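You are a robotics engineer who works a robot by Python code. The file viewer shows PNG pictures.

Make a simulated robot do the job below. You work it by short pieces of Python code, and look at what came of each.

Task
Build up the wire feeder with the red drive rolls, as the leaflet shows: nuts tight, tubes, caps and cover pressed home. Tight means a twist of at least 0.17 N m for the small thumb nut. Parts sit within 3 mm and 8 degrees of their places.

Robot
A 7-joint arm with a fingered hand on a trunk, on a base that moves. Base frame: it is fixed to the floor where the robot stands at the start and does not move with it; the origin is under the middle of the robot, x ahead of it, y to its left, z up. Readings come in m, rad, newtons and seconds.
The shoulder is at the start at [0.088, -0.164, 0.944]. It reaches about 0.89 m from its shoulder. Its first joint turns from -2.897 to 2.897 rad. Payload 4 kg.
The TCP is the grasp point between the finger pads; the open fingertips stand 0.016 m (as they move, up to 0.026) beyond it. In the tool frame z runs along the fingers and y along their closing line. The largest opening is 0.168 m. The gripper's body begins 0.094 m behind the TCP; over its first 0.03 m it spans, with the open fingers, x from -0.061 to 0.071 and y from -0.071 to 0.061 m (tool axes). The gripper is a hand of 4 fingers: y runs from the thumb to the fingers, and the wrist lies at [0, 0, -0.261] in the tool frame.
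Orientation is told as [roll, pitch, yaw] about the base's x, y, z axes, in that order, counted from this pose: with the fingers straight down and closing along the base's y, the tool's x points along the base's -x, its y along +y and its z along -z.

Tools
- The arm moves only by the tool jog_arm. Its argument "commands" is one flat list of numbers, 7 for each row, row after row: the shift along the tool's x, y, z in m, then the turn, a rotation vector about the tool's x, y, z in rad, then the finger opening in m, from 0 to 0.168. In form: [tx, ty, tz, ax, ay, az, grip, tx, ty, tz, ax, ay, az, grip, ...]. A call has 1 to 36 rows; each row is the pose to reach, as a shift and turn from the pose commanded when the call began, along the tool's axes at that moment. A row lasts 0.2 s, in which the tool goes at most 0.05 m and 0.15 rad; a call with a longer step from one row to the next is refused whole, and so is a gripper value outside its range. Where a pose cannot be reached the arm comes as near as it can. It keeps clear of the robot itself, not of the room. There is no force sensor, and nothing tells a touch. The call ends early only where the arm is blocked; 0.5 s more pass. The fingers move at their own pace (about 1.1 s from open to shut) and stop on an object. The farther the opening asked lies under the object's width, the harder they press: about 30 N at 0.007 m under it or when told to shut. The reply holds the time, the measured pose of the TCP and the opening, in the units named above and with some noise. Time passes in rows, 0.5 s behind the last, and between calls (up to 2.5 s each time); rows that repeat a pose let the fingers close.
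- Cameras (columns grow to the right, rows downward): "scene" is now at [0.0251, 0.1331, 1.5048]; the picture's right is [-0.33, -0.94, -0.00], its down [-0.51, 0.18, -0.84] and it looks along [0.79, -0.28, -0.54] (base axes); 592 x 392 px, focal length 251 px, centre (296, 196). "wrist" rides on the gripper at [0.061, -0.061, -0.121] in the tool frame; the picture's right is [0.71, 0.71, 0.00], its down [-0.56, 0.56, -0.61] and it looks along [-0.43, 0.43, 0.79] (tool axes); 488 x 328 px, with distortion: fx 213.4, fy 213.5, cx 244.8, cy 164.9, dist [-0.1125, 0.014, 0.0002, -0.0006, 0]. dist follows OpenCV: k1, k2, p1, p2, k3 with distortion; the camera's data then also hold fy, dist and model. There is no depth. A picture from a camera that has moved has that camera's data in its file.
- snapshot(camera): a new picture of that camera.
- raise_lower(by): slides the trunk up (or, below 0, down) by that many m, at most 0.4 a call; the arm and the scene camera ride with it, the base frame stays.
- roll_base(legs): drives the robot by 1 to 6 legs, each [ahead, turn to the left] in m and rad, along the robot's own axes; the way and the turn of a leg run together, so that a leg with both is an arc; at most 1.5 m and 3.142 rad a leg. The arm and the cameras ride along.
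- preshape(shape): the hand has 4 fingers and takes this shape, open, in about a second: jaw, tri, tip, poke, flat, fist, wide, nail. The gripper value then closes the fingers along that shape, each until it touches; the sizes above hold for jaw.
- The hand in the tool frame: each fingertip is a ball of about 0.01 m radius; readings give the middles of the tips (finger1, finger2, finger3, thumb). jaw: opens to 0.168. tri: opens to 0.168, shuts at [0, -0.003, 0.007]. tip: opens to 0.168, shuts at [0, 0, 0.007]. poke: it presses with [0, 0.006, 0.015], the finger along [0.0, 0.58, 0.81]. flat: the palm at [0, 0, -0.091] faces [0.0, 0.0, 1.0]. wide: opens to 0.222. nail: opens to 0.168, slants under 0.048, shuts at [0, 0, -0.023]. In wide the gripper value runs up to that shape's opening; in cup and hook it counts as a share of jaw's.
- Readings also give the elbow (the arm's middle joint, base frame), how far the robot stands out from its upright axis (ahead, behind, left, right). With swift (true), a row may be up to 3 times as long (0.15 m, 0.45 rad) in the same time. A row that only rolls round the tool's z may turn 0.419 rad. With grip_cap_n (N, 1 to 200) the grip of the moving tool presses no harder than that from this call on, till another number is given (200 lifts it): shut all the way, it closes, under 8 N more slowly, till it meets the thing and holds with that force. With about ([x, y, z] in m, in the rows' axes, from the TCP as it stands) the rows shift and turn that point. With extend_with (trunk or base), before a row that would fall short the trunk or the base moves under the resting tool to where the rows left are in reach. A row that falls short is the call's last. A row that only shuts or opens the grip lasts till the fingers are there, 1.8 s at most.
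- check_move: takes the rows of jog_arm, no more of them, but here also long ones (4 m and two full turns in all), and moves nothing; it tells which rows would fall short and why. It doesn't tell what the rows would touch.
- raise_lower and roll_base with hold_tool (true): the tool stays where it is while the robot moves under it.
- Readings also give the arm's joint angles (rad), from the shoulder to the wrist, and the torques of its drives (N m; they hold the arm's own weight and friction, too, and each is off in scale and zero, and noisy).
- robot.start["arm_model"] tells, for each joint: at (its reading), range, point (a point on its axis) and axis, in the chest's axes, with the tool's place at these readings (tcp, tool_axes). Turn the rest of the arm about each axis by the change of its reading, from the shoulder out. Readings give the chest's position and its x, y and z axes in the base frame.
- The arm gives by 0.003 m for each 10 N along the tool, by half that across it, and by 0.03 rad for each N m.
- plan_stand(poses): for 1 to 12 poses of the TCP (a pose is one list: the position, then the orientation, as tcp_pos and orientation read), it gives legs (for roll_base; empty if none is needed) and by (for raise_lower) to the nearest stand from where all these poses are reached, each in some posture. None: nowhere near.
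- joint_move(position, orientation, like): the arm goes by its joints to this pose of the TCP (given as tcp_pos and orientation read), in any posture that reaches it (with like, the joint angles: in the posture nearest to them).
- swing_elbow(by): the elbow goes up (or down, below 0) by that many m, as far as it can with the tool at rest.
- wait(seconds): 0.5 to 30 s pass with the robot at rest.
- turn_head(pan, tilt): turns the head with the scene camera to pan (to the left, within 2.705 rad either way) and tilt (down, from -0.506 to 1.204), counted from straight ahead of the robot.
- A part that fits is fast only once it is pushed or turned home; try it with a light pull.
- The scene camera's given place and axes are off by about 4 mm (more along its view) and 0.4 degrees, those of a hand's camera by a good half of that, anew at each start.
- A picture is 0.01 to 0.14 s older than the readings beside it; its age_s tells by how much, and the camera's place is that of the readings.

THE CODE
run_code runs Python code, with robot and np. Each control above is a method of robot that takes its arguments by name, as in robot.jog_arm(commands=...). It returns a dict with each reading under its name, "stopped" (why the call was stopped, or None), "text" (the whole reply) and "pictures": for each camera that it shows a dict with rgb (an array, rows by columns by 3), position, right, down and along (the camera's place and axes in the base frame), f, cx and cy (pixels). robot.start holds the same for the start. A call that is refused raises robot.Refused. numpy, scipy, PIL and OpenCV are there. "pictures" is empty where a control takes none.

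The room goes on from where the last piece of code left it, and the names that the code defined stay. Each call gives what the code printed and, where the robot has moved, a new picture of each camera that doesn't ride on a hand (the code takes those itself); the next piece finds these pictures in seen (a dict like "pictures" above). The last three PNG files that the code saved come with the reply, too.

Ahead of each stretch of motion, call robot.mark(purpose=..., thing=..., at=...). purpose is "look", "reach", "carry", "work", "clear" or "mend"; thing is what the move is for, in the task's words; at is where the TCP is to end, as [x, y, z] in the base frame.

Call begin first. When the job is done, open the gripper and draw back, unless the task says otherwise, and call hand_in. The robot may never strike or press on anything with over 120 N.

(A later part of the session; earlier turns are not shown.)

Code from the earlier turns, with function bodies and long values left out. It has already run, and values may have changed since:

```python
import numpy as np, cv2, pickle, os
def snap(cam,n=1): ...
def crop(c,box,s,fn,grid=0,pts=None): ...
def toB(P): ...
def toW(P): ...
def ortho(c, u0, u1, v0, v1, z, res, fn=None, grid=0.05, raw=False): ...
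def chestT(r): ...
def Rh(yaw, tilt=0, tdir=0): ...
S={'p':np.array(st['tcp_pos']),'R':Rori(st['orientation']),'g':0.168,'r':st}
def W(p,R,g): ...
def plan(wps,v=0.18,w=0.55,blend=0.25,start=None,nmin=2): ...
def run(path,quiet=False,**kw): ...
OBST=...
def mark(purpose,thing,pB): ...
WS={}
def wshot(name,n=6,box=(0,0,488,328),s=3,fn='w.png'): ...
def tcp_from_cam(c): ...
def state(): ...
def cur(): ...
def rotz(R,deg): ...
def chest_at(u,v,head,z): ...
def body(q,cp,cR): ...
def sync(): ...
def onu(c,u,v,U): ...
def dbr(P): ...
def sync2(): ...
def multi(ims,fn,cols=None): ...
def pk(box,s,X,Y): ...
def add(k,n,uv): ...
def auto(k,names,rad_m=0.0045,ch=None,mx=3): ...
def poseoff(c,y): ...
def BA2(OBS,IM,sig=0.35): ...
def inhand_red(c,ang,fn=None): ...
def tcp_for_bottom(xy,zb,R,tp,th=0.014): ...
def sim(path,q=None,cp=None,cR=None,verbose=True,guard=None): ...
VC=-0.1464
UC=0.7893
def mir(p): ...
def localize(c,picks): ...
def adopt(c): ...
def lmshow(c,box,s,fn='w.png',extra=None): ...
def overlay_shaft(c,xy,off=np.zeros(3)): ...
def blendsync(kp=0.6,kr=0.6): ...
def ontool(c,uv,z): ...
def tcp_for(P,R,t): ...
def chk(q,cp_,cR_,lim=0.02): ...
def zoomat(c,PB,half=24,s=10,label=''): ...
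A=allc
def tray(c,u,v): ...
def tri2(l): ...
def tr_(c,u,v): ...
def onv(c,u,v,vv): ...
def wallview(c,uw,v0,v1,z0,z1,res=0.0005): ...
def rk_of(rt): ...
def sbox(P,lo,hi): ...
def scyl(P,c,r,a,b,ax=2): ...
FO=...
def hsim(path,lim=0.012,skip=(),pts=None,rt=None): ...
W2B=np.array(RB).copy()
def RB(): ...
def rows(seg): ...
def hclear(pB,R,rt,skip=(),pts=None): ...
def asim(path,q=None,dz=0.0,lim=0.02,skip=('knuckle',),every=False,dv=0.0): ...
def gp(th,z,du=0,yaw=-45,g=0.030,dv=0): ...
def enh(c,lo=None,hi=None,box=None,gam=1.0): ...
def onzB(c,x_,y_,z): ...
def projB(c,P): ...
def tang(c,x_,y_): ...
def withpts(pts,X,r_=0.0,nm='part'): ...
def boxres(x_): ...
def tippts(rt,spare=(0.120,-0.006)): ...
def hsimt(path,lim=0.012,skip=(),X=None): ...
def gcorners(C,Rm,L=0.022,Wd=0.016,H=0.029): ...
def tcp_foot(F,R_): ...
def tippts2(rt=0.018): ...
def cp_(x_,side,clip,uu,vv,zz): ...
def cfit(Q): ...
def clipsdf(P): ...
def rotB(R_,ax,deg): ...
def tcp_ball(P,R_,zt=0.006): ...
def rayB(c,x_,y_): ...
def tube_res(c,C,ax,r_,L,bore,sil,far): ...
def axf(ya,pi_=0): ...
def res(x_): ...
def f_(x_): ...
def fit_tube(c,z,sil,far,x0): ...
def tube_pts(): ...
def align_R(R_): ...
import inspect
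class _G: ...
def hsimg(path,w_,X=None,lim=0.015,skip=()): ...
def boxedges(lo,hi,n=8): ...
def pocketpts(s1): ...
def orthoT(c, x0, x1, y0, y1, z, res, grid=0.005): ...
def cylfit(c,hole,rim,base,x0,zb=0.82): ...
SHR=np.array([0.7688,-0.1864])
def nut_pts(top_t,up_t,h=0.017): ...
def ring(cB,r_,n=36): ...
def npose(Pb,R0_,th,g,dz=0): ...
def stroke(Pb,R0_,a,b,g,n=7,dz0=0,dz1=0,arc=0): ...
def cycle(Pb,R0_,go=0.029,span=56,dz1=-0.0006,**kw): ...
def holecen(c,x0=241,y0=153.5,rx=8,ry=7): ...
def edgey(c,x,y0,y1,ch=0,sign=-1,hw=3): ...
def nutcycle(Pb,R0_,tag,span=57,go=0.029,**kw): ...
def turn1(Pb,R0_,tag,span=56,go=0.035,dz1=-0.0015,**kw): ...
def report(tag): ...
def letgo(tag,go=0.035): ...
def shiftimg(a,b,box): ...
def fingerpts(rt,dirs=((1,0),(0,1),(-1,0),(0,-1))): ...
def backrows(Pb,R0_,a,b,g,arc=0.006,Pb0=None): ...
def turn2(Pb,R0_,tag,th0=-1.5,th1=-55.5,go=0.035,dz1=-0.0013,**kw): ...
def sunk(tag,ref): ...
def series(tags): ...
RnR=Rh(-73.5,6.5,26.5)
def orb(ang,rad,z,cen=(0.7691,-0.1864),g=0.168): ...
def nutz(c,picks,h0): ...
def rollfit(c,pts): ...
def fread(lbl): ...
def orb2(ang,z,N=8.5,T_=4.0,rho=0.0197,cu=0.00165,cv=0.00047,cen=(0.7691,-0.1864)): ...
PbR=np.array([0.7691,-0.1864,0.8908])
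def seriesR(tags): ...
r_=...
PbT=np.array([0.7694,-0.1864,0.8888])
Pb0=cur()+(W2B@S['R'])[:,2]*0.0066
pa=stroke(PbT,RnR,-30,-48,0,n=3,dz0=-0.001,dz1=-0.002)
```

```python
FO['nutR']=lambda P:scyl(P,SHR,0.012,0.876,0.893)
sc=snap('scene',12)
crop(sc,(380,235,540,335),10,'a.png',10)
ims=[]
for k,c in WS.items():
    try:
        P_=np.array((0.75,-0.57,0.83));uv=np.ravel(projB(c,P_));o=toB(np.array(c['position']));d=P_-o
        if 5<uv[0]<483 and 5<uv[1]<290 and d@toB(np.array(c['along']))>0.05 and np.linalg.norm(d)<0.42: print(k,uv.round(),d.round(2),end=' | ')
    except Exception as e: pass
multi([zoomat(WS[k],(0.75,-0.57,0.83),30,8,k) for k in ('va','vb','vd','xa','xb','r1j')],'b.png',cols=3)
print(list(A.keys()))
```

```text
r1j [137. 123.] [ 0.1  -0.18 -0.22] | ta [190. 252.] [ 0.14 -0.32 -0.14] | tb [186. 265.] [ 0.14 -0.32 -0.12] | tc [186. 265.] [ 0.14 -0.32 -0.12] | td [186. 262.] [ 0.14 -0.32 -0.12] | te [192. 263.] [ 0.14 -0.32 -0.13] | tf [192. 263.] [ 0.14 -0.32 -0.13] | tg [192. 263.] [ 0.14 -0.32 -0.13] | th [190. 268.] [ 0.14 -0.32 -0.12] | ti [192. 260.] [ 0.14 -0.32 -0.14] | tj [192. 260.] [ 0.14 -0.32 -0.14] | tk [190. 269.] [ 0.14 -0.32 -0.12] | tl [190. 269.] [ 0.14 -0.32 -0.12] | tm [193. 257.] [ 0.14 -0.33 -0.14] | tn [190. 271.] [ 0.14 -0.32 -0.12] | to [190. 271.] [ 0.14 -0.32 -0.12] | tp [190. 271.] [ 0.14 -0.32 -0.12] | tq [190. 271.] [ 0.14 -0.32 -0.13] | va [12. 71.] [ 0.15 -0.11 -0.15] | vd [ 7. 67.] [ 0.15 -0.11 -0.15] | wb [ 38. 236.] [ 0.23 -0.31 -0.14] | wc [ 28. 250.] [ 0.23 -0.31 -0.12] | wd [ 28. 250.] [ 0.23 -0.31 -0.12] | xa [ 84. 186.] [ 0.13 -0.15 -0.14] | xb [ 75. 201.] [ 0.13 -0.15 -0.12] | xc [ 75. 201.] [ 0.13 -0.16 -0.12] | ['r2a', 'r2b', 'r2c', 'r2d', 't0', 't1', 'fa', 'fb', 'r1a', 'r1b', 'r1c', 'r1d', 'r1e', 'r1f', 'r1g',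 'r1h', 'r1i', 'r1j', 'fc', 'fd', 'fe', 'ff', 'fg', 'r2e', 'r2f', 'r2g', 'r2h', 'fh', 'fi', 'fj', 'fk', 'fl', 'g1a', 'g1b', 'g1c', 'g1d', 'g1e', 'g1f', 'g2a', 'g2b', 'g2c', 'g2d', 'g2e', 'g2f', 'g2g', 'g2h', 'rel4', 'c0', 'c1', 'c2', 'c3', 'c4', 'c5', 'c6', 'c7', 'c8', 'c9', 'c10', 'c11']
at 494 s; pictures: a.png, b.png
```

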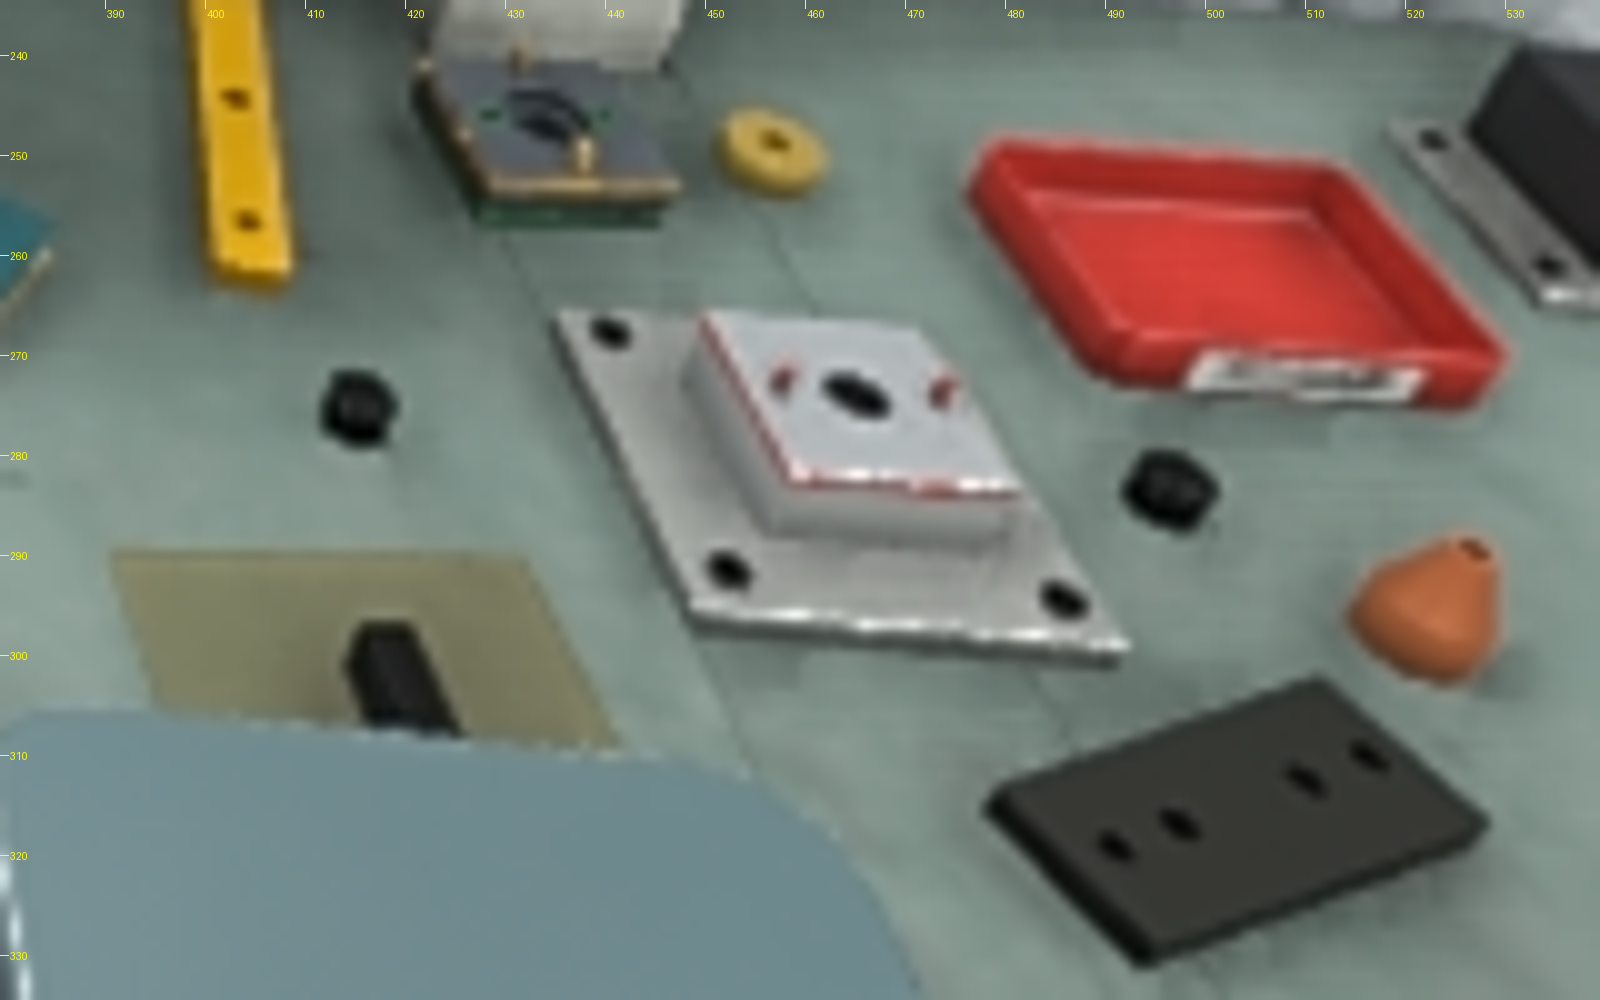

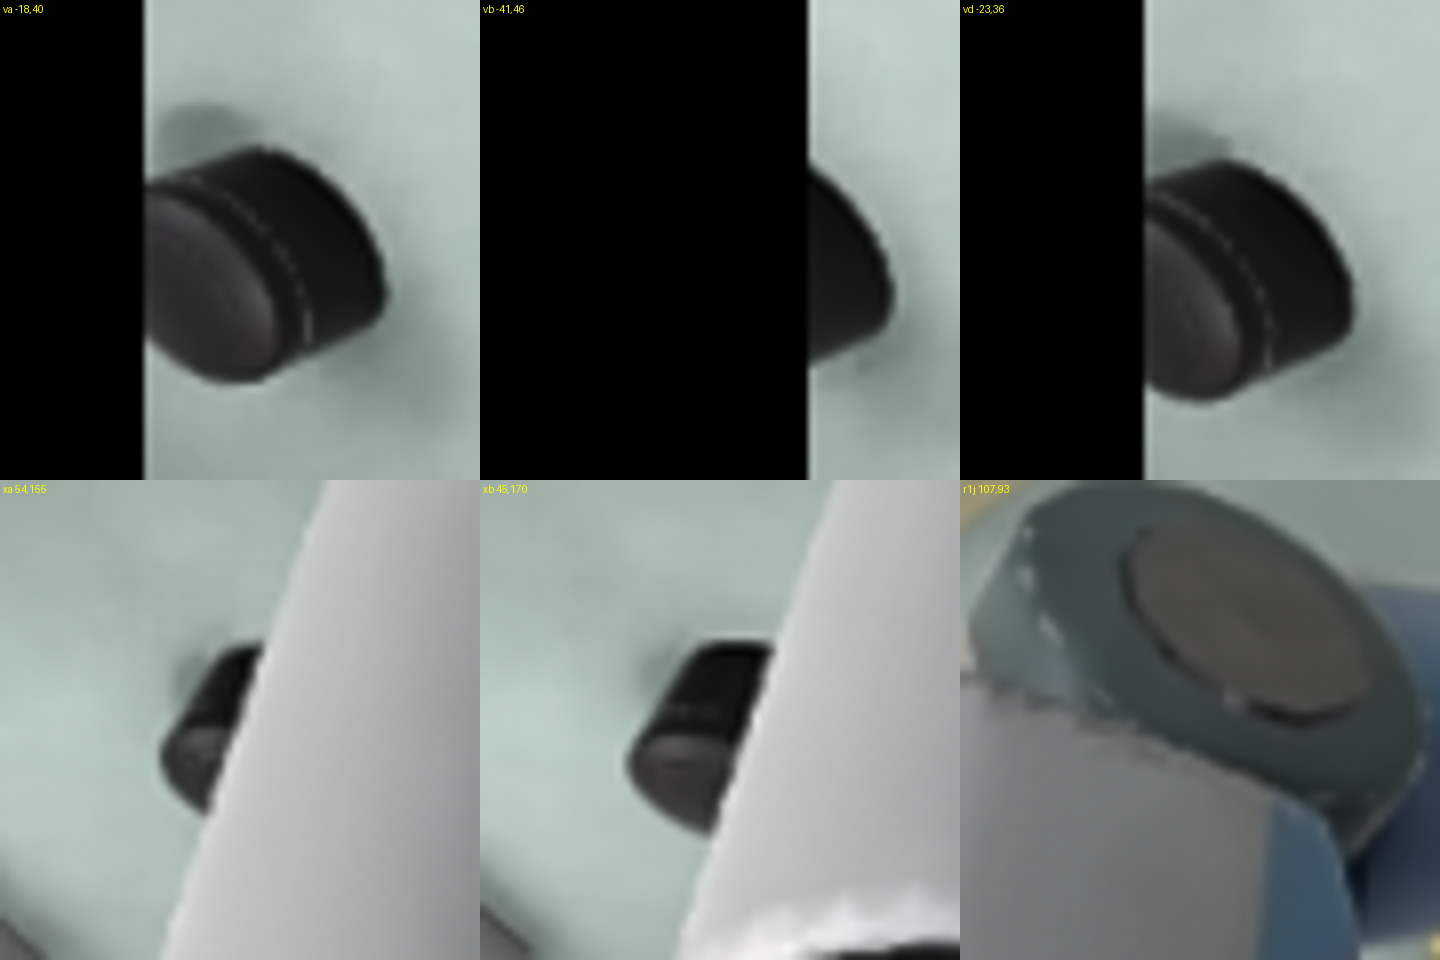

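```python
def px(x0,y0,X,Y,s=8): return (x0+X/s-.5,y0+Y/s-.5)
# va
rim=[px(-18,40,*p_) for p_ in[(165,178),(150,345),(190,372),(235,384),(275,370)]]
base=[px(-18,40,*p_) for p_ in[(280,150),(330,182),(370,235),(387,290)]]
cylfit(WS['va'],None,rim[1:4],base,[0.75,-0.57,0.009,0.016])
top=[px(-18,40,*p_) for p_ in[(150,192),(210,220),(262,280),(280,340)]]
cylfit(WS['va'],None,top,base,[0.75,-0.57,0.009,0.016])
rim=[px(45,170,*p_) for p_ in[(146,283),(175,320),(225,352)]]
base=[px(45,170,*p_) for p_ in[(230,164),(260,159),(290,164)]]
cylfit(WS['xb'],None,rim,base,[0.75,-0.57,0.009,0.016])
for k in ('c3','c10','c11'):
    c=A[k];print(k,toB(np.array(c['position'])))
for nm,uv in (('cap1',(415.4,275.5)),('cap2',(496.5,283.7))):
    print(nm,onzB(sc,*uv,0.829))
def cylwire(c,u,v,r_,z0,z1): return projB(c,np.vstack([ring((u,v,z0),r_,24),ring((u,v,z1),r_,24)]))
ortho(sc,0.55,0.90,-0.92,-0.44,0.82,0.0004,'a.png',grid=0.05)
```

```text
[ 0.7552 -0.5723  0.0099  0.014 ] [ 0.1 -0.1 -0.1  0.1 -0.1 -0.1  0.2]
[ 0.7553 -0.5721  0.01    0.014 ] [-0.2  0.   0.1 -0.   0.2  0.  -0.2  0.1]
[ 0.7591 -0.5733  0.0138  0.0101] [ 0.1 -0.1  0.  -0.2  0.2 -0. ]
c3 [ 0.342  -0.2712  1.4919]
c10 [0.2158 0.3095 1.4283]
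c11 [0.2159 0.3098 1.3298]
cap1 [ 0.7529 -0.5723  0.829 ]
cap2 [ 0.7464 -0.7938  0.829 ]
at 494 s; pictures: a.png
```

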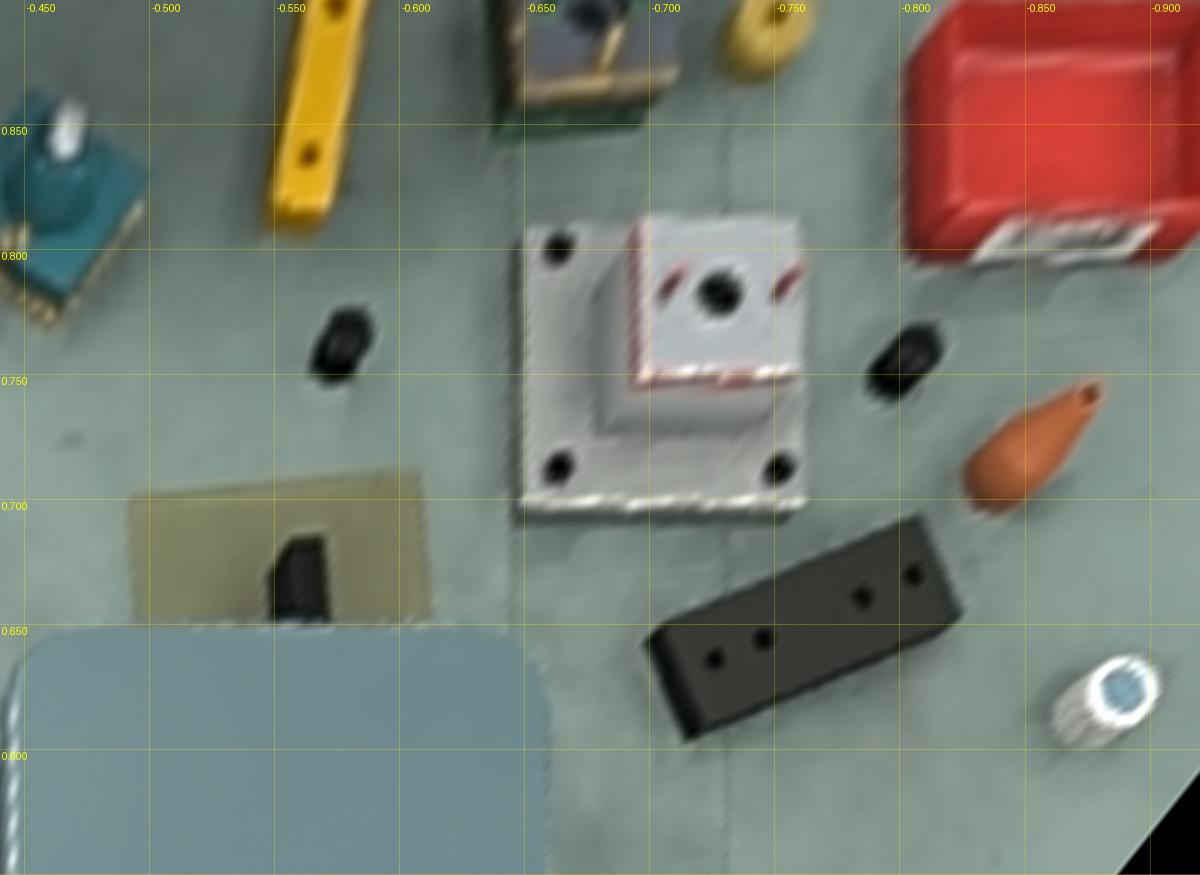

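```python
C1=np.array([0.7552,-0.5722]);C2=np.array([0.7490,-0.7940]);PL=np.array([0.8097,-0.1064]);PR=np.array([0.8097,-0.1864])
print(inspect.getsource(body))
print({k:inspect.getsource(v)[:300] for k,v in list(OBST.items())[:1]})
print(OBST.keys())
cp,cR=chestT(S['r']);print('chest',toB(cp),toB(cR[:,0]),'elbow',toB(np.array(S['r']['elbow'])) if 'elbow' in S['r'] else S['r'].keys())
Rpin=Rh(-45,14,0);Rc1=Rh(-45,9,0);Rc2=Rh(-20,9,25)
Rcov=Rh(-90,12,0);Rcv0=rotz(Rcov,90)
def wp(p,z,R_): return W(np.r_[p,z],R_,0.03)
seq=[wp((0.73,-0.2),0.95,Rh(-90,8,0)),wp(C1,0.90,Rc1),wp(C1,0.838,Rc1),wp((0.72,-0.45),0.94,Rc1),wp(PR,0.93,Rpin),wp(PR,0.893,Rpin),wp((0.72,-0.45),0.94,Rc1),wp(C2,0.90,Rc2),wp(C2,0.838,Rc2),wp((0.72,-0.45),0.94,Rc1),wp(PL,0.93,Rpin),wp(PL,0.893,Rpin),wp((0.70,-0.4),0.94,Rc1),wp((0.643,-0.555),0.90,Rcv0),wp((0.643,-0.555),0.845,Rcv0),wp((0.643,-0.5),0.94,Rcv0),wp((UC,VC),0.96,Rcov),wp((UC,VC),0.925,Rcov)]
for dv in (0,-0.15,-0.22,-0.28):
    sh=toW(np.array([0,-dv,0]))
    print('dv',dv)
    for part in (seq[:9],seq[:1]+seq[9:]):
        try: print('  ',robot.check_move(commands=rows([(p_+sh,R_,g_) for p_,R_,g_ in part]))['text'].split('fingertips')[0][:500])
        except robot.Refused as e: print('  refused',e)
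```

```text
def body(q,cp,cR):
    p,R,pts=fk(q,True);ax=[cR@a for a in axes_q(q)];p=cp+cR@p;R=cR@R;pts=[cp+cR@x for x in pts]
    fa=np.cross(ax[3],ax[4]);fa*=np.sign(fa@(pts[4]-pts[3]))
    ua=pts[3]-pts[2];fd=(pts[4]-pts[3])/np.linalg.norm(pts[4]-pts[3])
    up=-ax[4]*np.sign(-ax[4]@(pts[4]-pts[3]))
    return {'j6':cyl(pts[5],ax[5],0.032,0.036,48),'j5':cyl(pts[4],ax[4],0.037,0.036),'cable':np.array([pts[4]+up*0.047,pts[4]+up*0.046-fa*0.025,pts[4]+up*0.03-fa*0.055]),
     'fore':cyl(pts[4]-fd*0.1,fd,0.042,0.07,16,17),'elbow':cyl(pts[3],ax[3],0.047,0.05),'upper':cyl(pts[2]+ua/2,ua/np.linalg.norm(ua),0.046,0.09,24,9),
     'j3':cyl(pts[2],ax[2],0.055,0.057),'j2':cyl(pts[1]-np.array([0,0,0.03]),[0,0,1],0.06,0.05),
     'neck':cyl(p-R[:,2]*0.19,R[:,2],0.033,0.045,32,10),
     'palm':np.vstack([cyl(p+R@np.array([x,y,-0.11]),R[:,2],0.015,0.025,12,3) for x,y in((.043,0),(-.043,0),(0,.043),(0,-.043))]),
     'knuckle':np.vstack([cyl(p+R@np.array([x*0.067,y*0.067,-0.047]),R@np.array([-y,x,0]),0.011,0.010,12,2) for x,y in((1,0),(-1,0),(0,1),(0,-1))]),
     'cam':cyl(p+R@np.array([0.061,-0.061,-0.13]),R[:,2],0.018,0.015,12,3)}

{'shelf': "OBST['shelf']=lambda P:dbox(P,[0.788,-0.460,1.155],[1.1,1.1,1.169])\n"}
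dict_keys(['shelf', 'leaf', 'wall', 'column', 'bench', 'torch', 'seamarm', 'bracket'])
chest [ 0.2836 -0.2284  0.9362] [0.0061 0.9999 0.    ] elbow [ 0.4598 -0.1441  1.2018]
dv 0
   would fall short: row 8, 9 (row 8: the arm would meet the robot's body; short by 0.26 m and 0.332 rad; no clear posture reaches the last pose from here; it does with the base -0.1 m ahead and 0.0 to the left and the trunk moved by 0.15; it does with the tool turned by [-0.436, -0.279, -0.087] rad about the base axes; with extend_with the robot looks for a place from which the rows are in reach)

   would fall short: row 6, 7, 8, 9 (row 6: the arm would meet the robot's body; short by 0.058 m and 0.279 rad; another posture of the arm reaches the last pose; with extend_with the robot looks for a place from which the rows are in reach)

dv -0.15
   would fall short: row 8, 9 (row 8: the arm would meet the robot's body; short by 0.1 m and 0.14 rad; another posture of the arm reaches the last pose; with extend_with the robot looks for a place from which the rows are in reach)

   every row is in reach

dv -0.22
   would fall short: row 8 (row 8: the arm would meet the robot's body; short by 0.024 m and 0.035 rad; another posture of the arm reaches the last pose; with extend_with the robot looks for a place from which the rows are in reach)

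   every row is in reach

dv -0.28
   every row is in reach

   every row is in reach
at 494 s; pictures: scene
```

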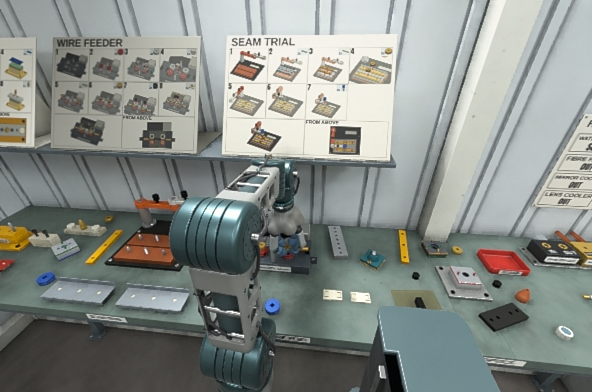

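```python
FO['postF'],FO['postR']
for dv in (-0.28,-0.30):
    print('dv',dv)
    q=np.array(S['r']['joint angles'])
    st=(S['p']+toW(np.array([0,dv,0.05])),S['R'],0.03)
    for nm,w_ in (('C1',wp(C1,0.838,Rc1)),('PR',wp(PR-[0.0016,0],0.893,Rpin)),('PRh',wp(PR-[0.0016,0],0.915,Rpin)),('C2',wp(C2,0.838,Rc2)),('PL',wp(PL-[0.0016,0],0.893,Rpin)),('PLh',wp(PL-[0.0016,0],0.915,Rpin)),('cv0',wp((0.643,-0.555),0.845,Rcv0)),('cv',wp((UC-0.001,VC),0.925,Rcov)),('cvh',wp((UC-0.001,VC),0.95,Rcov))):
        pa=plan([w_],start=st,v=0.3,w=0.8)
        import io,contextlib
        with contextlib.redirect_stdout(io.StringIO()): q=asim(pa,q=q,dv=dv)
        print(nm,end=' ');q=asim([w_],q=q,dv=dv,lim=0.03);st=w_
```

```text
dv -0.28
C1 n 1 q [ 1.79  0.1  -0.08  2.15 -0.08  0.92 -1.05] e 0.0 {}
PR n 1 q [ 1.08 -0.11  0.18  1.67  0.29  1.07 -0.46] e 0.0 {'shelf/j6': (0.0027, 0), 'shelf/neck': (0.0265, 0)}
PRh n 1 q [ 1.07 -0.11  0.17  1.6   0.34  1.15 -0.51] e 0.0 {'shelf/j6': (0.0029, 0), 'leaf/j6': (0.0027, 0), 'shelf/neck': (0.0063, 0)}
C2 n 1 q [ 2.21  0.15  0.34  1.63 -0.33  1.1  -1.71] e 0.0 {}
PL n 1 q [ 0.97 -0.13  0.36  1.42  0.4   1.15 -0.44] e 0.0 {'shelf/j6': (0.0022, 0), 'shelf/neck': (0.0265, 0)}
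PLh n 1 q [ 0.95 -0.12  0.36  1.34  0.49  1.22 -0.53] e 0.0 {'shelf/j6': (0.0033, 0), 'leaf/j6': (0.0031, 0), 'shelf/neck': (0.0063, 0)}
cv0 n 1 q [ 2.11 -0.06 -0.27  2.33 -0.46  1.14 -1.64] e 0.0 {}
cv n 1 q [0.91 0.01 0.22 1.49 0.39 1.24 0.26] e 0.0 {'shelf/j6': (0.0156, 0), 'leaf/j6': (0.0148, 0), 'shelf/neck': (0.0146, 0), 'leaf/neck': (0.0143, 0)}
cvh n 1 q [0.89 0.01 0.24 1.38 0.54 1.32 0.12] e 0.0 {'leaf/j6': (0.0282, 0), 'shelf/neck': (0.0101, 0), 'leaf/neck': (0.0101, 0)}
dv -0.3
C1 n 1 q [ 1.76  0.09 -0.1   2.17 -0.07  0.92 -1.01] e 0.0 {}
PR n 1 q [ 1.05 -0.11  0.22  1.62  0.31  1.09 -0.45] e 0.0 {'shelf/j6': (0.0024, 0), 'shelf/neck': (0.0265, 0)}
PRh n 1 q [ 1.05 -0.11  0.21  1.55  0.37  1.16 -0.5 ] e 0.0 {'shelf/j6': (0.0027, 0), 'leaf/j6': (0.0025, 0), 'shelf/neck': (0.0063, 0)}
C2 n 1 q [ 2.18  0.14  0.29  1.7  -0.31  1.07 -1.7 ] e 0.0 {}
PL n 1 q [ 0.94 -0.13  0.41  1.34  0.44  1.17 -0.45] e 0.0 {'shelf/j6': (0.0024, 0), 'shelf/neck': (0.0265, 0)}
PLh n 1 q [ 0.92 -0.12  0.42  1.25  0.55  1.25 -0.56] e 0.0 {'shelf/j6': (0.0042, 0), 'leaf/j6': (0.004, 0), 'shelf/neck': (0.0063, 0)}
cv0 n 1 q [ 2.08 -0.09 -0.3   2.35 -0.46  1.13 -1.58] e 0.0 {}
cv n 1 q [ 0.9  -0.01  0.27  1.43  0.43  1.25  0.26] e 0.0 {'shelf/j6': (0.0157, 0), 'leaf/j6': (0.0149, 0), 'shelf/neck': (0.0146, 0), 'leaf/neck': (0.0143, 0)}
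cvh n 1 q [ 0.87 -0.    0.3   1.29  0.63  1.34  0.07] e 0.0 {'leaf/j6': (0.0295, 0), 'shelf/neck': (0.0101, 0), 'leaf/neck': (0.0101, 0)}
at 494 s; pictures: none, as the robot has not moved
```

```python
FO['cap1']=lambda P:scyl(P,C1,0.010,0.82,0.834);FO['cap2']=lambda P:scyl(P,C2,0.010,0.82,0.834)
FO['ybar']=lambda P:sbox(P,(0.803,-0.585,0.82),(0.98,-0.545,0.832))
FO['cover']=lambda P:np.minimum(sbox(P,(0.578,-0.615,0.82),(0.712,-0.49,0.826)),sbox(P,(0.61,-0.565,0.82),(0.675,-0.54,0.85)))
FO['fixt']=lambda P:np.minimum(sbox(P,(0.69,-0.76,0.82),(0.805,-0.645,0.828)),sbox(P,(0.725,-0.735,0.82),(0.785,-0.675,0.865)))
Rc1=Rh(-45,8,0)
pg1=tcp_ball(np.r_[C1,0.8320],Rc1,0.0066)
p0=cur();Rc0=S['R']
pa=[(S['p'],S['R'],0.035)]+plan([W(p0+[-0.001,0,0.03],Rc0,0.035),W((0.745,-0.215,0.94),Rh(-105,7,-10),0.031),W((0.73,-0.45,0.925),Rh(-58,8,0),0.031),W(pg1+[-0.003,0.008,0.05],Rc1,0.031),W(pg1+[0,0,0.02],Rc1,0.031)],v=0.2,blend=0.22,start=(S['p'],S['R'],0.035))
hsim(pa[1:],0.012,('rFR',));asim(pa)
print(hclear(pg1,Rc1,0.025))
print(robot.check_move(commands=rows(pa+[W(pg1,Rc1,0.031)]))['text'][:200])
```

```text
{'postF': (0.0041, 'f3d0.4', 0), 'rRR': (0.0065, 'f1d0.0', 0), 'guide': (-0.0031, 'f0d0.0', 0), 'tubeR': (0.0095, 'f1d0.0', 0), 'nutR': (0.0046, 'f3d0.0', 0), 'cap1': (0.0116, 'f0d0.0', 16)}
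n 18 q [ 2.2   0.21  0.44  1.4  -0.29  1.19 -1.36] e 0.0 {'shelf/j6': (0.0094, 1), 'leaf/j6': (0.0093, 0), 'shelf/neck': (0.0146, 2), 'leaf/neck': (0.0137, 2)}
{'motor': (0.3397, 'f1d1.0'), 'gearbox': (0.2765, 'f1d1.0'), 'deck': (0.2647, 'f0d1.0'), 'wall': (0.187, 'f1d1.0'), 'bench': (-0.0005, 'f0d0.0'), 'postF': (0.3666, 'f0d1.0'), 'postR': (0.3681, 'f1d1.0'), 'rFL': (0.3923, 'f1d1.0'), 'rFR': (0.3125, 'f1d1.0'), 'rRL': (0.3922, 'f1d1.0'), 'rRR': (0.3124, 'f1d1.0'), 'torch': (0.5742, 'f1d1.0'), 'cube': (0.4035, 'f0d1.0'), 'guide': (0.3595, 'f1d1.0'), 'clips': (0.2656, 'f1d1.0'), 'blue': (0.3452, 'f0d1.0'), 'tube2': (0.1034, 'f0d1.0'), 'teal': (0.034, 'f1d1.0'), 'bar': (0.1391, 'f1d1.0'), 'tubeL': (0.4348, 'f1d1.0'), 'tubeR': (0.2691, 'f1d1.0'), 'nutL': (0.4001, 'f1d1.0'), 'nutR': (0.3203, 'f1d1.0'), 'cap1': (0.0051, 'f0d0.0'), 'cap2': (0.1675, 'f3d1.0'), 'ybar': (0.0197, 'f1d0.1'), 'cover': (0.0134, 'f3d0.2'), 'fixt': (0.0396, 'f3d0.5')}
every row is in reach
fingertips at the last pose, as now bent (base frame): [[0.805, -0.465, 0.832], [0.831, -0.462, 0.836], [0.834, -0.488, 0.836], [0.808, -0.491, 0.833]]
at 494 s; pictures: scene
```

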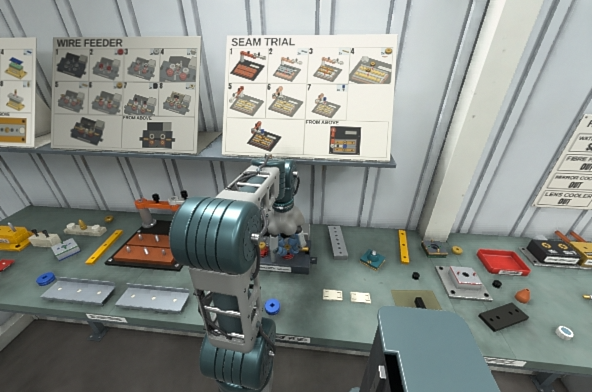

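```python
p0=cur()+[0,0,0.003]
pre=[W(p0,Rc0,0),W(p0,Rc0,0.028)]
pa=plan([W(p0+[-0.001,0,0.028],Rc0,0.028),W((0.745,-0.215,0.94),Rh(-105,7,-10),0.028),W((0.73,-0.45,0.925),Rh(-58,8,0),0.028),W(pg1+[-0.003,0.008,0.05],Rc1,0.028),W(pg1+[0,0,0.02],Rc1,0.028)],v=0.2,blend=0.22,start=pre[1])
pa=[(a,b,0.028 if i<5 else 0.032) for i,(a,b,g_) in enumerate(pa)]
mark('clear','small thumb nut',p0+[0,0,0.028])
run(pre,quiet=True)
wshot('nRfin',10,fn=None)
mark('reach','black cap',pg1)
run(pa);state()
c=wshot('ya',16,fn=None);crop(enh(c,0,200,gam=0.6),(170,70,320,200),8,'a.png',10)
```

```text
t 498.3 tcpB [ 0.7535 -0.5731  0.8591] err [-0.7604 -0.8701  0.5642] rot [ 1.0894  2.5522 -0.3143] w 0.033 stop None
  q [2.18, 0.234, 0.447, 1.391, -0.286, 1.199, -1.36] tau [-0.69, 0.41, -9.27, -8.62, -0.03, -0.25, -0.07] chest z 0.9368
  tips [[0.025, -0.0002, 0.0062], [0.0004, 0.0252, 0.0061], [-0.0247, -0.0007, 0.0061], [-0.0008, -0.0249, 0.0058]]
settled [ 0.7542 -0.5728  0.8587] err mm [-0.0733 -0.5856  0.1794] rot mrad [ 2.2458  2.6796 -2.5204]
at 498 s; pictures: scene, a.png
```

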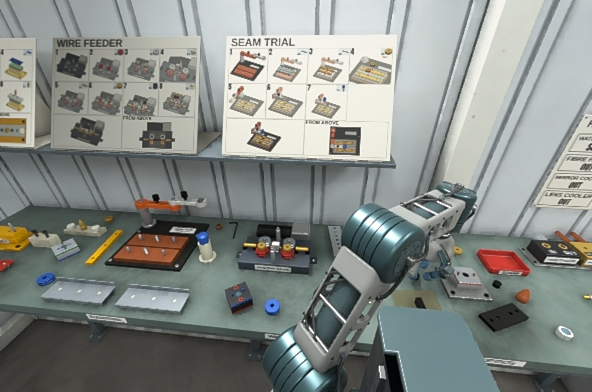

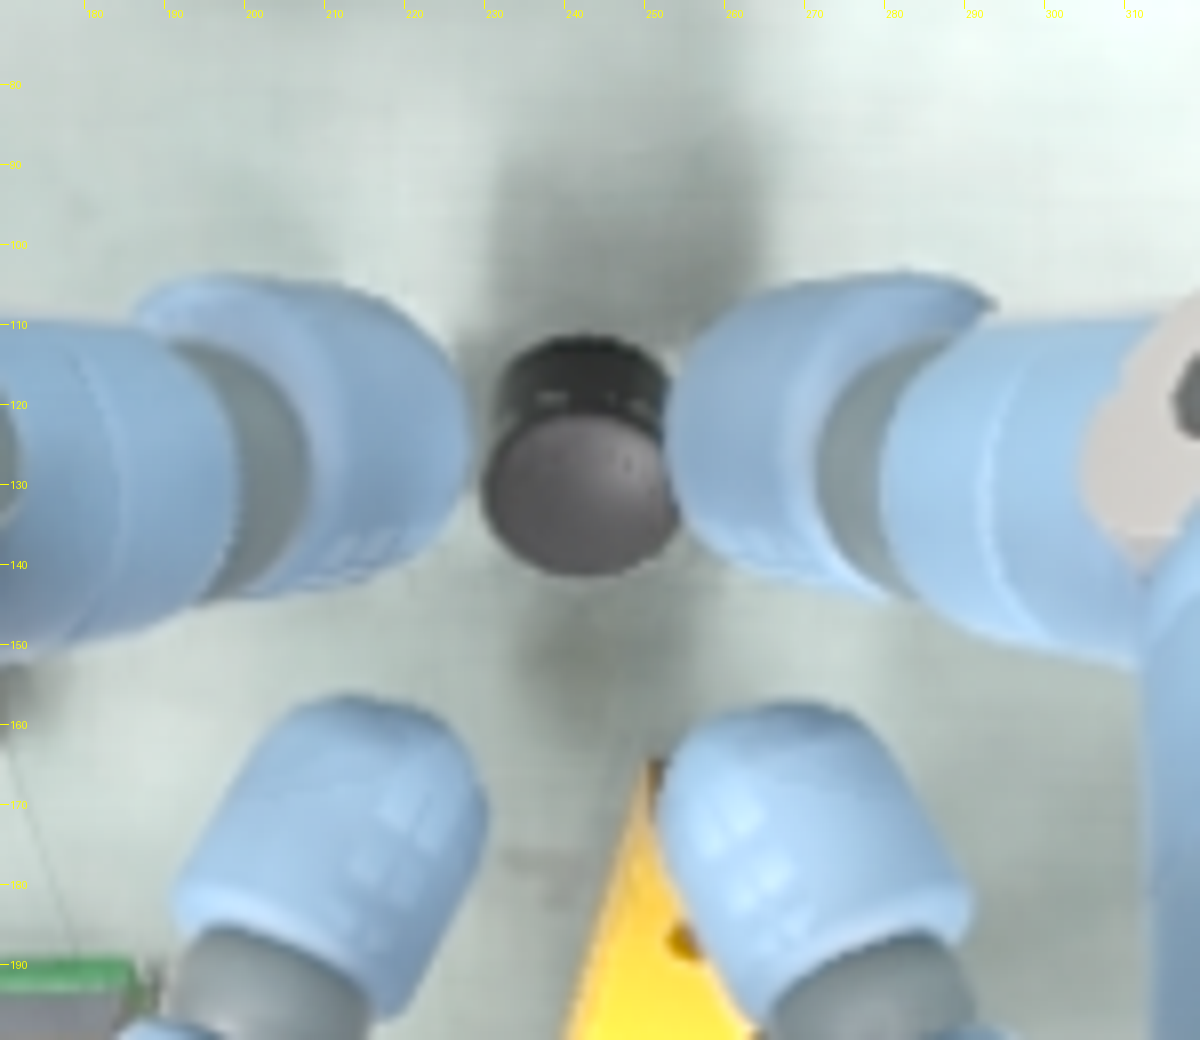

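```python
x_=cylfit(c,None,[(229.5,130),(242.3,141.4),(233,138),(251.5,138.5),(242.3,120.8)],[(242.5,111.2),(235,113.5),(250,113.8)],[0.755,-0.572,0.01,0.014])
pc=toB(tcp_from_cam(c)[0]);d_=x_[:2]-(pc[:2]+((W2B@Rc1)[:,2]*0.0066)[:2]);print('offset',d_)
FO['cap1']=lambda P:scyl(P,x_[:2],0.010,0.82,0.834)
```

```text
[ 0.7544 -0.5718  0.0099  0.0131] [ 0.1 -0.  -0.1  0.1 -0.   0.1 -0.  -0.1]
offset [-0.0007  0.001 ]
at 498 s; pictures: none, as the robot has not moved
```

```python
pg1=pg1+[-0.0006,0.0010,-0.0004]
run(plan([W(pg1+[0,0,0.008],Rc1,0.032),W(pg1,Rc1,0.032)],v=0.06,blend=0.1));state()
c=wshot('yb',16,fn=None);crop(enh(c,0,200,gam=0.6),(190,90,290,190),10,'a.png',10)
```

```text
t 499.1 tcpB [ 0.754  -0.5731  0.8406] err [ 0.3359 -1.9312  2.4642] rot [ 1.0945  2.55   -4.3143] w 0.033 stop None
  q [2.171, 0.241, 0.461, 1.436, -0.25, 1.143, -1.396] tau [-0.55, 0.02, -9.33, -8.68, 0.01, -0.14, -0.05] chest z 0.9368
  tips [[0.025, -0.0002, 0.0062], [0.0004, 0.0252, 0.0061], [-0.0247, -0.0007, 0.0061], [-0.0008, -0.0249, 0.0058]]
settled [ 0.7534 -0.573   0.8402] err mm [-0.2498 -1.8295  2.0486] rot mrad [ 3.101   2.9844 -2.7684]
at 499 s; pictures: scene, a.png
```

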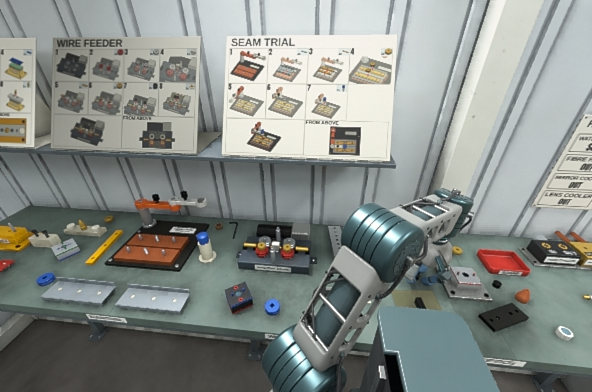

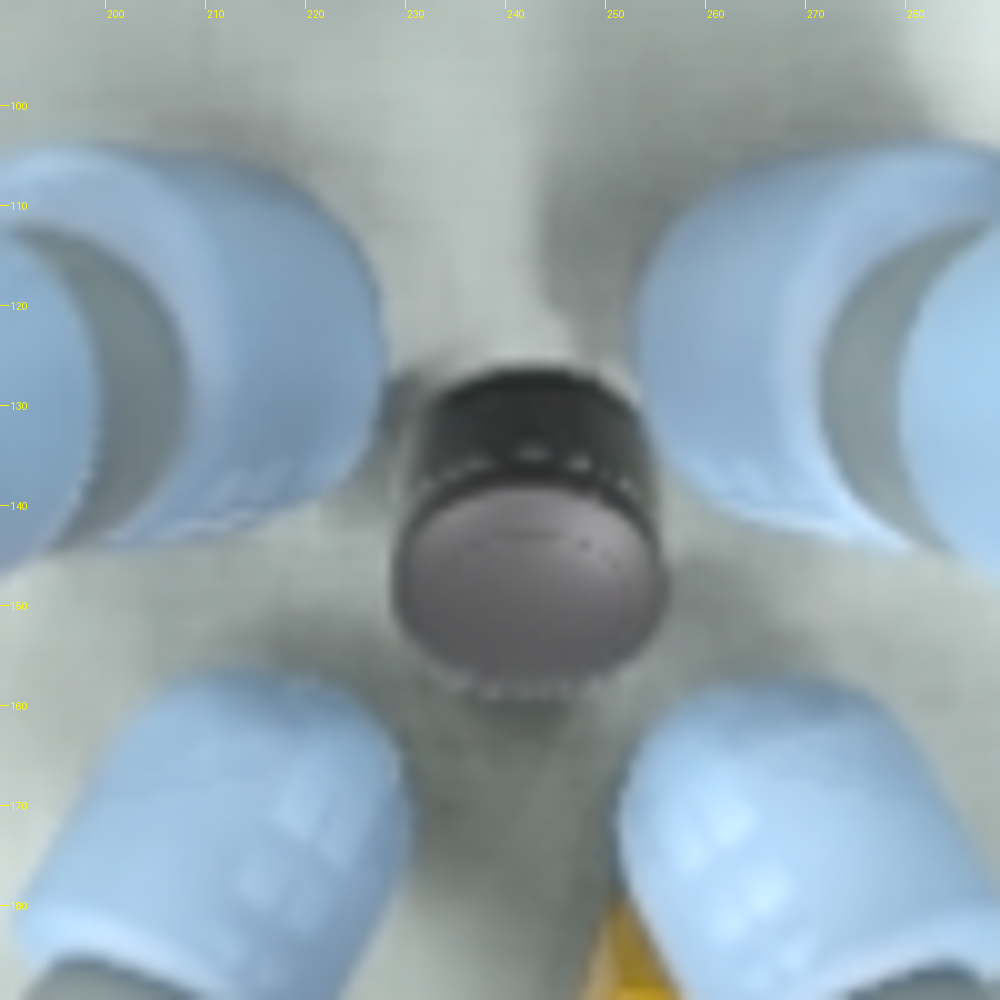

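```python
x_=cylfit(c,None,[(228.2,147),(256.2,147),(242.2,159),(242.3,137.3)],[(242.5,125.8),(234,128.5),(251,128.5)],[0.755,-0.572,0.01,0.014])
p1=cur()+[0,0.0011,-0.0018]
run([W(p1,Rc1,0.032)]);
c=wshot('yc',16,fn=None)
run([W(p1,Rc1,0),W(p1,Rc1,0)],grip_cap_n=8);state()
c=wshot('yd',16,fn=None)
multi([crop(enh(WS[k],0,200,gam=0.6),(195,95,285,185),9,None,10) for k in('yc','yd')],'a.png')
```

```text
[ 0.7547 -0.572   0.0102  0.0134] [-0.1 -0.2  0.1  0.2  0.1 -0.2 -0. ]
t 499.6 tcpB [ 0.7538 -0.5711  0.8401] err [ 0.084  -0.9851  3.7642] rot [-3.8628  0.4561 -4.5162] w 0.0329 stop None
  q [2.168, 0.241, 0.454, 1.449, -0.239, 1.134, -1.403] tau [-1.07, -0.33, -8.36, -6.95, -0.16, 0.01, -0.06] chest z 0.9369
  tips [[0.0253, -0.0002, 0.0064], [0.0004, 0.0252, 0.0061], [-0.0247, -0.0007, 0.0061], [-0.0008, -0.0249, 0.0058]]
t 500.5 tcpB [ 0.7532 -0.5711  0.8385] err [-0.5237 -1.011   2.1642] rot [-2.4307  3.2678 -1.6097] w 0.0168 stop None
  q [2.168, 0.241, 0.454, 1.449, -0.241, 1.136, -1.401] tau [-0.36, -0.24, -8.29, -7.75, -0.3, -0.11, -0.01] chest z 0.9368
  tips [[0.0181, -0.0004, 0.0068], [0.0008, 0.019, 0.0068], [-0.0178, 0.0001, 0.0068], [0.0001, -0.0173, 0.0079]]
settled [ 0.7544 -0.5721  0.8385] err mm [ 0.7285 -1.9644  2.1282] rot mrad [-0.7258  3.187  -4.84  ]
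at 501 s; pictures: scene, a.png
```

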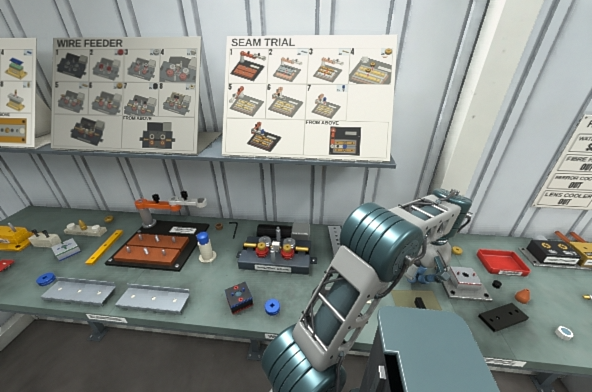

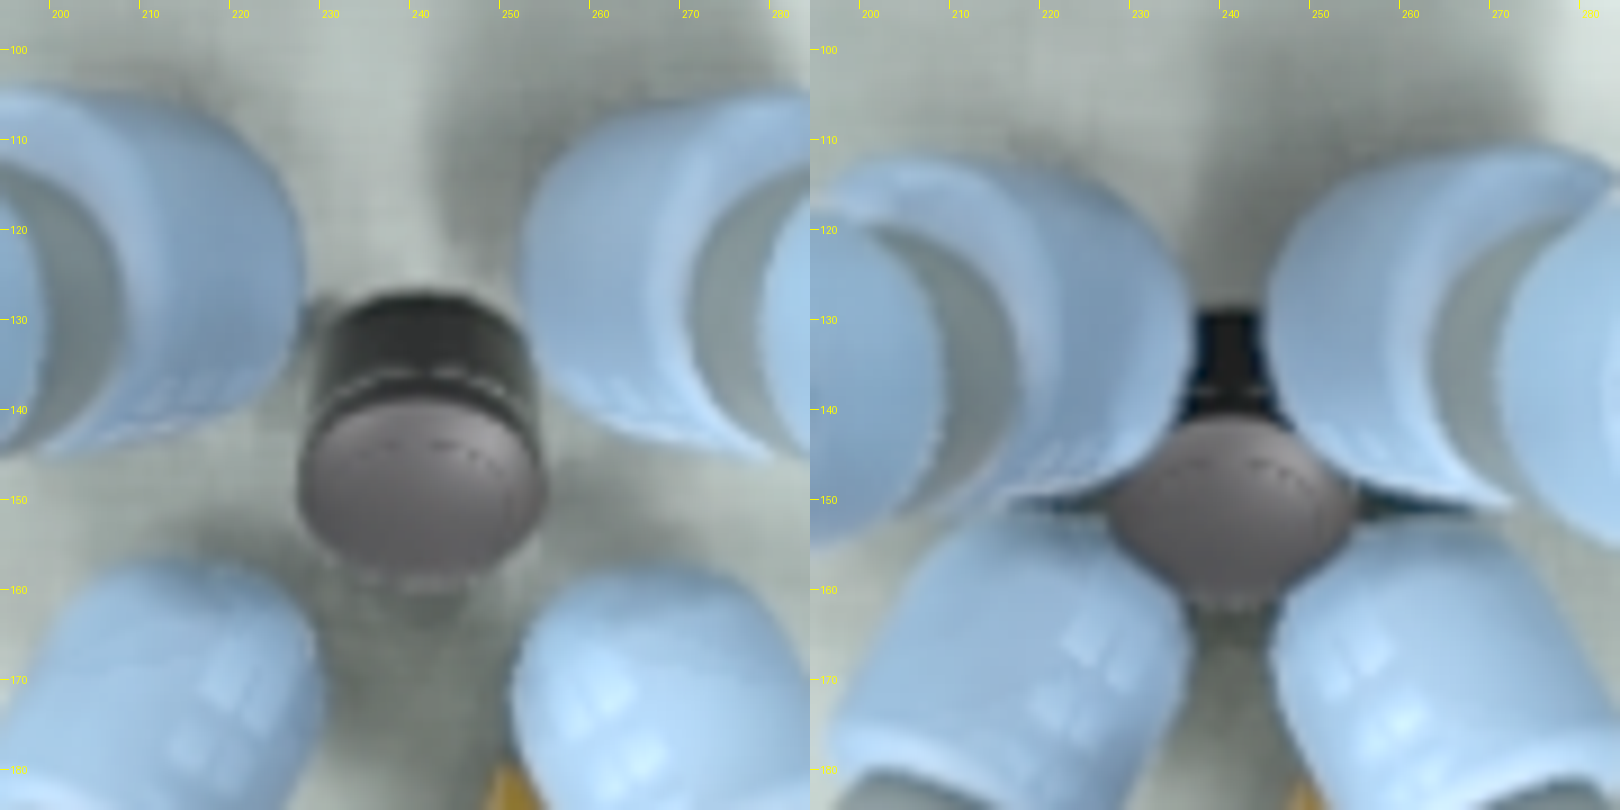

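```python
p1=cur()
mark('carry','black cap',p1+[0,0,0.018])
run([W(p1+[0,0,dz],Rc1,0) for dz in (0.001,0.003,0.006,0.011,0.018)]);state()
c=wshot('ye',16,fn=None)
multi([crop(enh(WS[k],0,200,gam=0.6),(210,110,270,175),13,None,10) for k in('yd','ye')],'a.png')
```

```text
t 501.9 tcpB [ 0.7525 -0.5719  0.8554] err [-1.2292 -1.8309  1.0642] rot [-2.4307  3.2678 -1.6097] w 0.0183 stop None
  q [2.173, 0.243, 0.443, 1.41, -0.274, 1.185, -1.374] tau [0.06, -0.02, -9.28, -8.76, -0.23, -0.07, -0.01] chest z 0.9368
  tips [[0.0171, 0.0003, 0.0065], [0.0002, 0.0183, 0.0059], [-0.0174, 0.0001, 0.0056], [-0.0007, -0.0168, 0.0066]]
settled [ 0.7516 -0.5718  0.8548] err mm [-2.1183 -1.7271  0.484 ] rot mrad [-1.1934  1.6503 -2.6779]
at 502 s; pictures: scene, a.png
```

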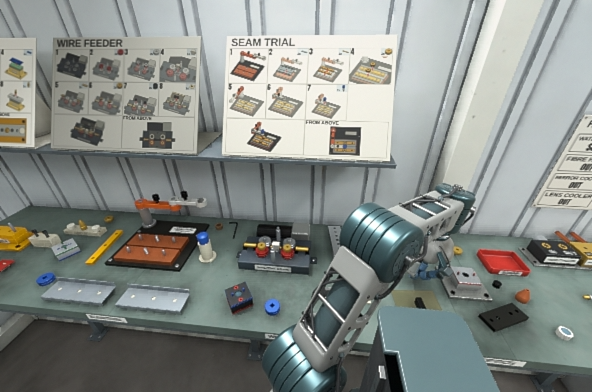

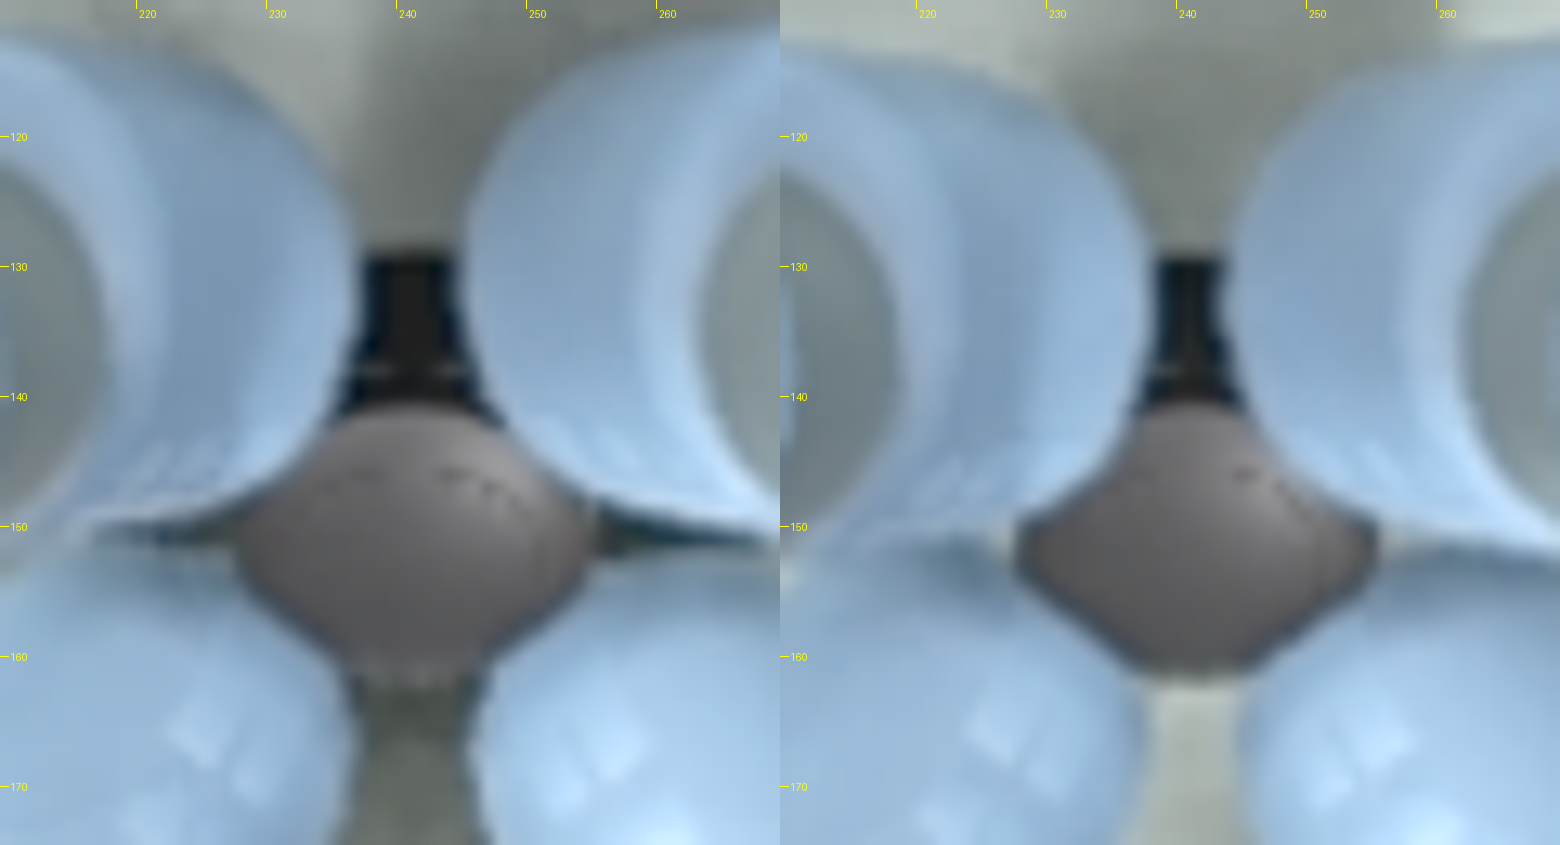

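```python
up_t=(W2B@Rc1).T@np.array([0,0,1.])
ct_t=np.ravel(ontool(c,(241.3,151.0),0.0048));cb_t=ct_t-up_t*0.0135;print(ct_t,cb_t)
def cap_pts():
    e1=np.cross(up_t,[1,0,0.]);e1/=np.linalg.norm(e1);e2=np.cross(up_t,e1)
    return np.array([ct_t-up_t*a+0.01*(e1*np.cos(t)+e2*np.sin(t)) for a in(0,0.0135) for t in np.linspace(0,2*np.pi,12,endpoint=False)])
FO.pop('cap1',None)
Rpin=Rh(-45,14,0)
hP=np.r_[PL,0.8885]-(W2B@Rpin)@cb_t;print(hP)
pa=plan([W((0.745,-0.555,0.905),Rc1,0),W((0.725,-0.42,0.935),Rh(-45,11,0),0),W((0.745,-0.19,0.95),Rh(-45,16,0),0),W((0.785,-0.108,0.938),Rh(-45,16,0),0),W(hP+[-0.001,0,0.012],Rh(-45,15,0),0),W(hP,Rpin,0)],v=0.18,blend=0.22)
hsim(pa,0.012,(),withpts(fingerpts(0.0175),cap_pts()),0.0175);asim(pa)
w_=W(hP-[0,0,0.0105],Rpin,0);print({k:v for k,v in hclear(toB(w_[0]),Rpin,0.0175).items() if v[0]<0.012});print({k:v for k,v in hclear(toB(w_[0]),Rpin,0.0235).items() if v[0]<0.012});asim(pa+[w_])
```

```text
[-0.0004  0.0009  0.0048] [ 0.0009 -0.0004  0.0182]
[ 0.8062 -0.1067  0.9064]
{'rRL': (0.0067, 'part', 17), 'guide': (0.0112, 'f3d0.0', 17), 'nutL': (0.0076, 'f0d0.1', 17)}
n 18 q [ 1.35  0.11 -0.09  1.93  0.05  1.06 -0.73] e 0.0 {'shelf/j6': (0.011, 17), 'leaf/j6': (0.011, 17), 'shelf/neck': (0.0128, 16)}
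{'postF': (0.0114, 'f3d1.0'), 'postR': (0.0075, 'f2d0.4'), 'rFL': (0.0043, 'f0d0.0'), 'rRL': (0.0005, 'f0d0.0'), 'guide': (0.0057, 'f3d0.1'), 'clips': (0.0089, 'f0d0.0'), 'tubeL': (0.0067, 'f0d0.0'), 'nutL': (0.0043, 'f0d0.2')}
{'postF': (0.0094, 'f3d1.0'), 'postR': (0.0034, 'f2d0.4'), 'rFL': (0.0025, 'f0d0.0'), 'rRL': (0.0004, 'f0d0.0'), 'guide': (0.0017, 'f3d0.1'), 'clips': (0.0065, 'f0d0.0'), 'tubeL': (0.0025, 'f0d0.0'), 'nutL': (0.0047, 'f0d0.2')}
n 19 q [ 1.35  0.11 -0.08  1.96  0.05  1.02 -0.73] e 0.0 {'shelf/j6': (0.011, 17), 'leaf/j6': (0.011, 17), 'shelf/neck': (0.0128, 16)}
at 502 s; pictures: none, as the robot has not moved
```

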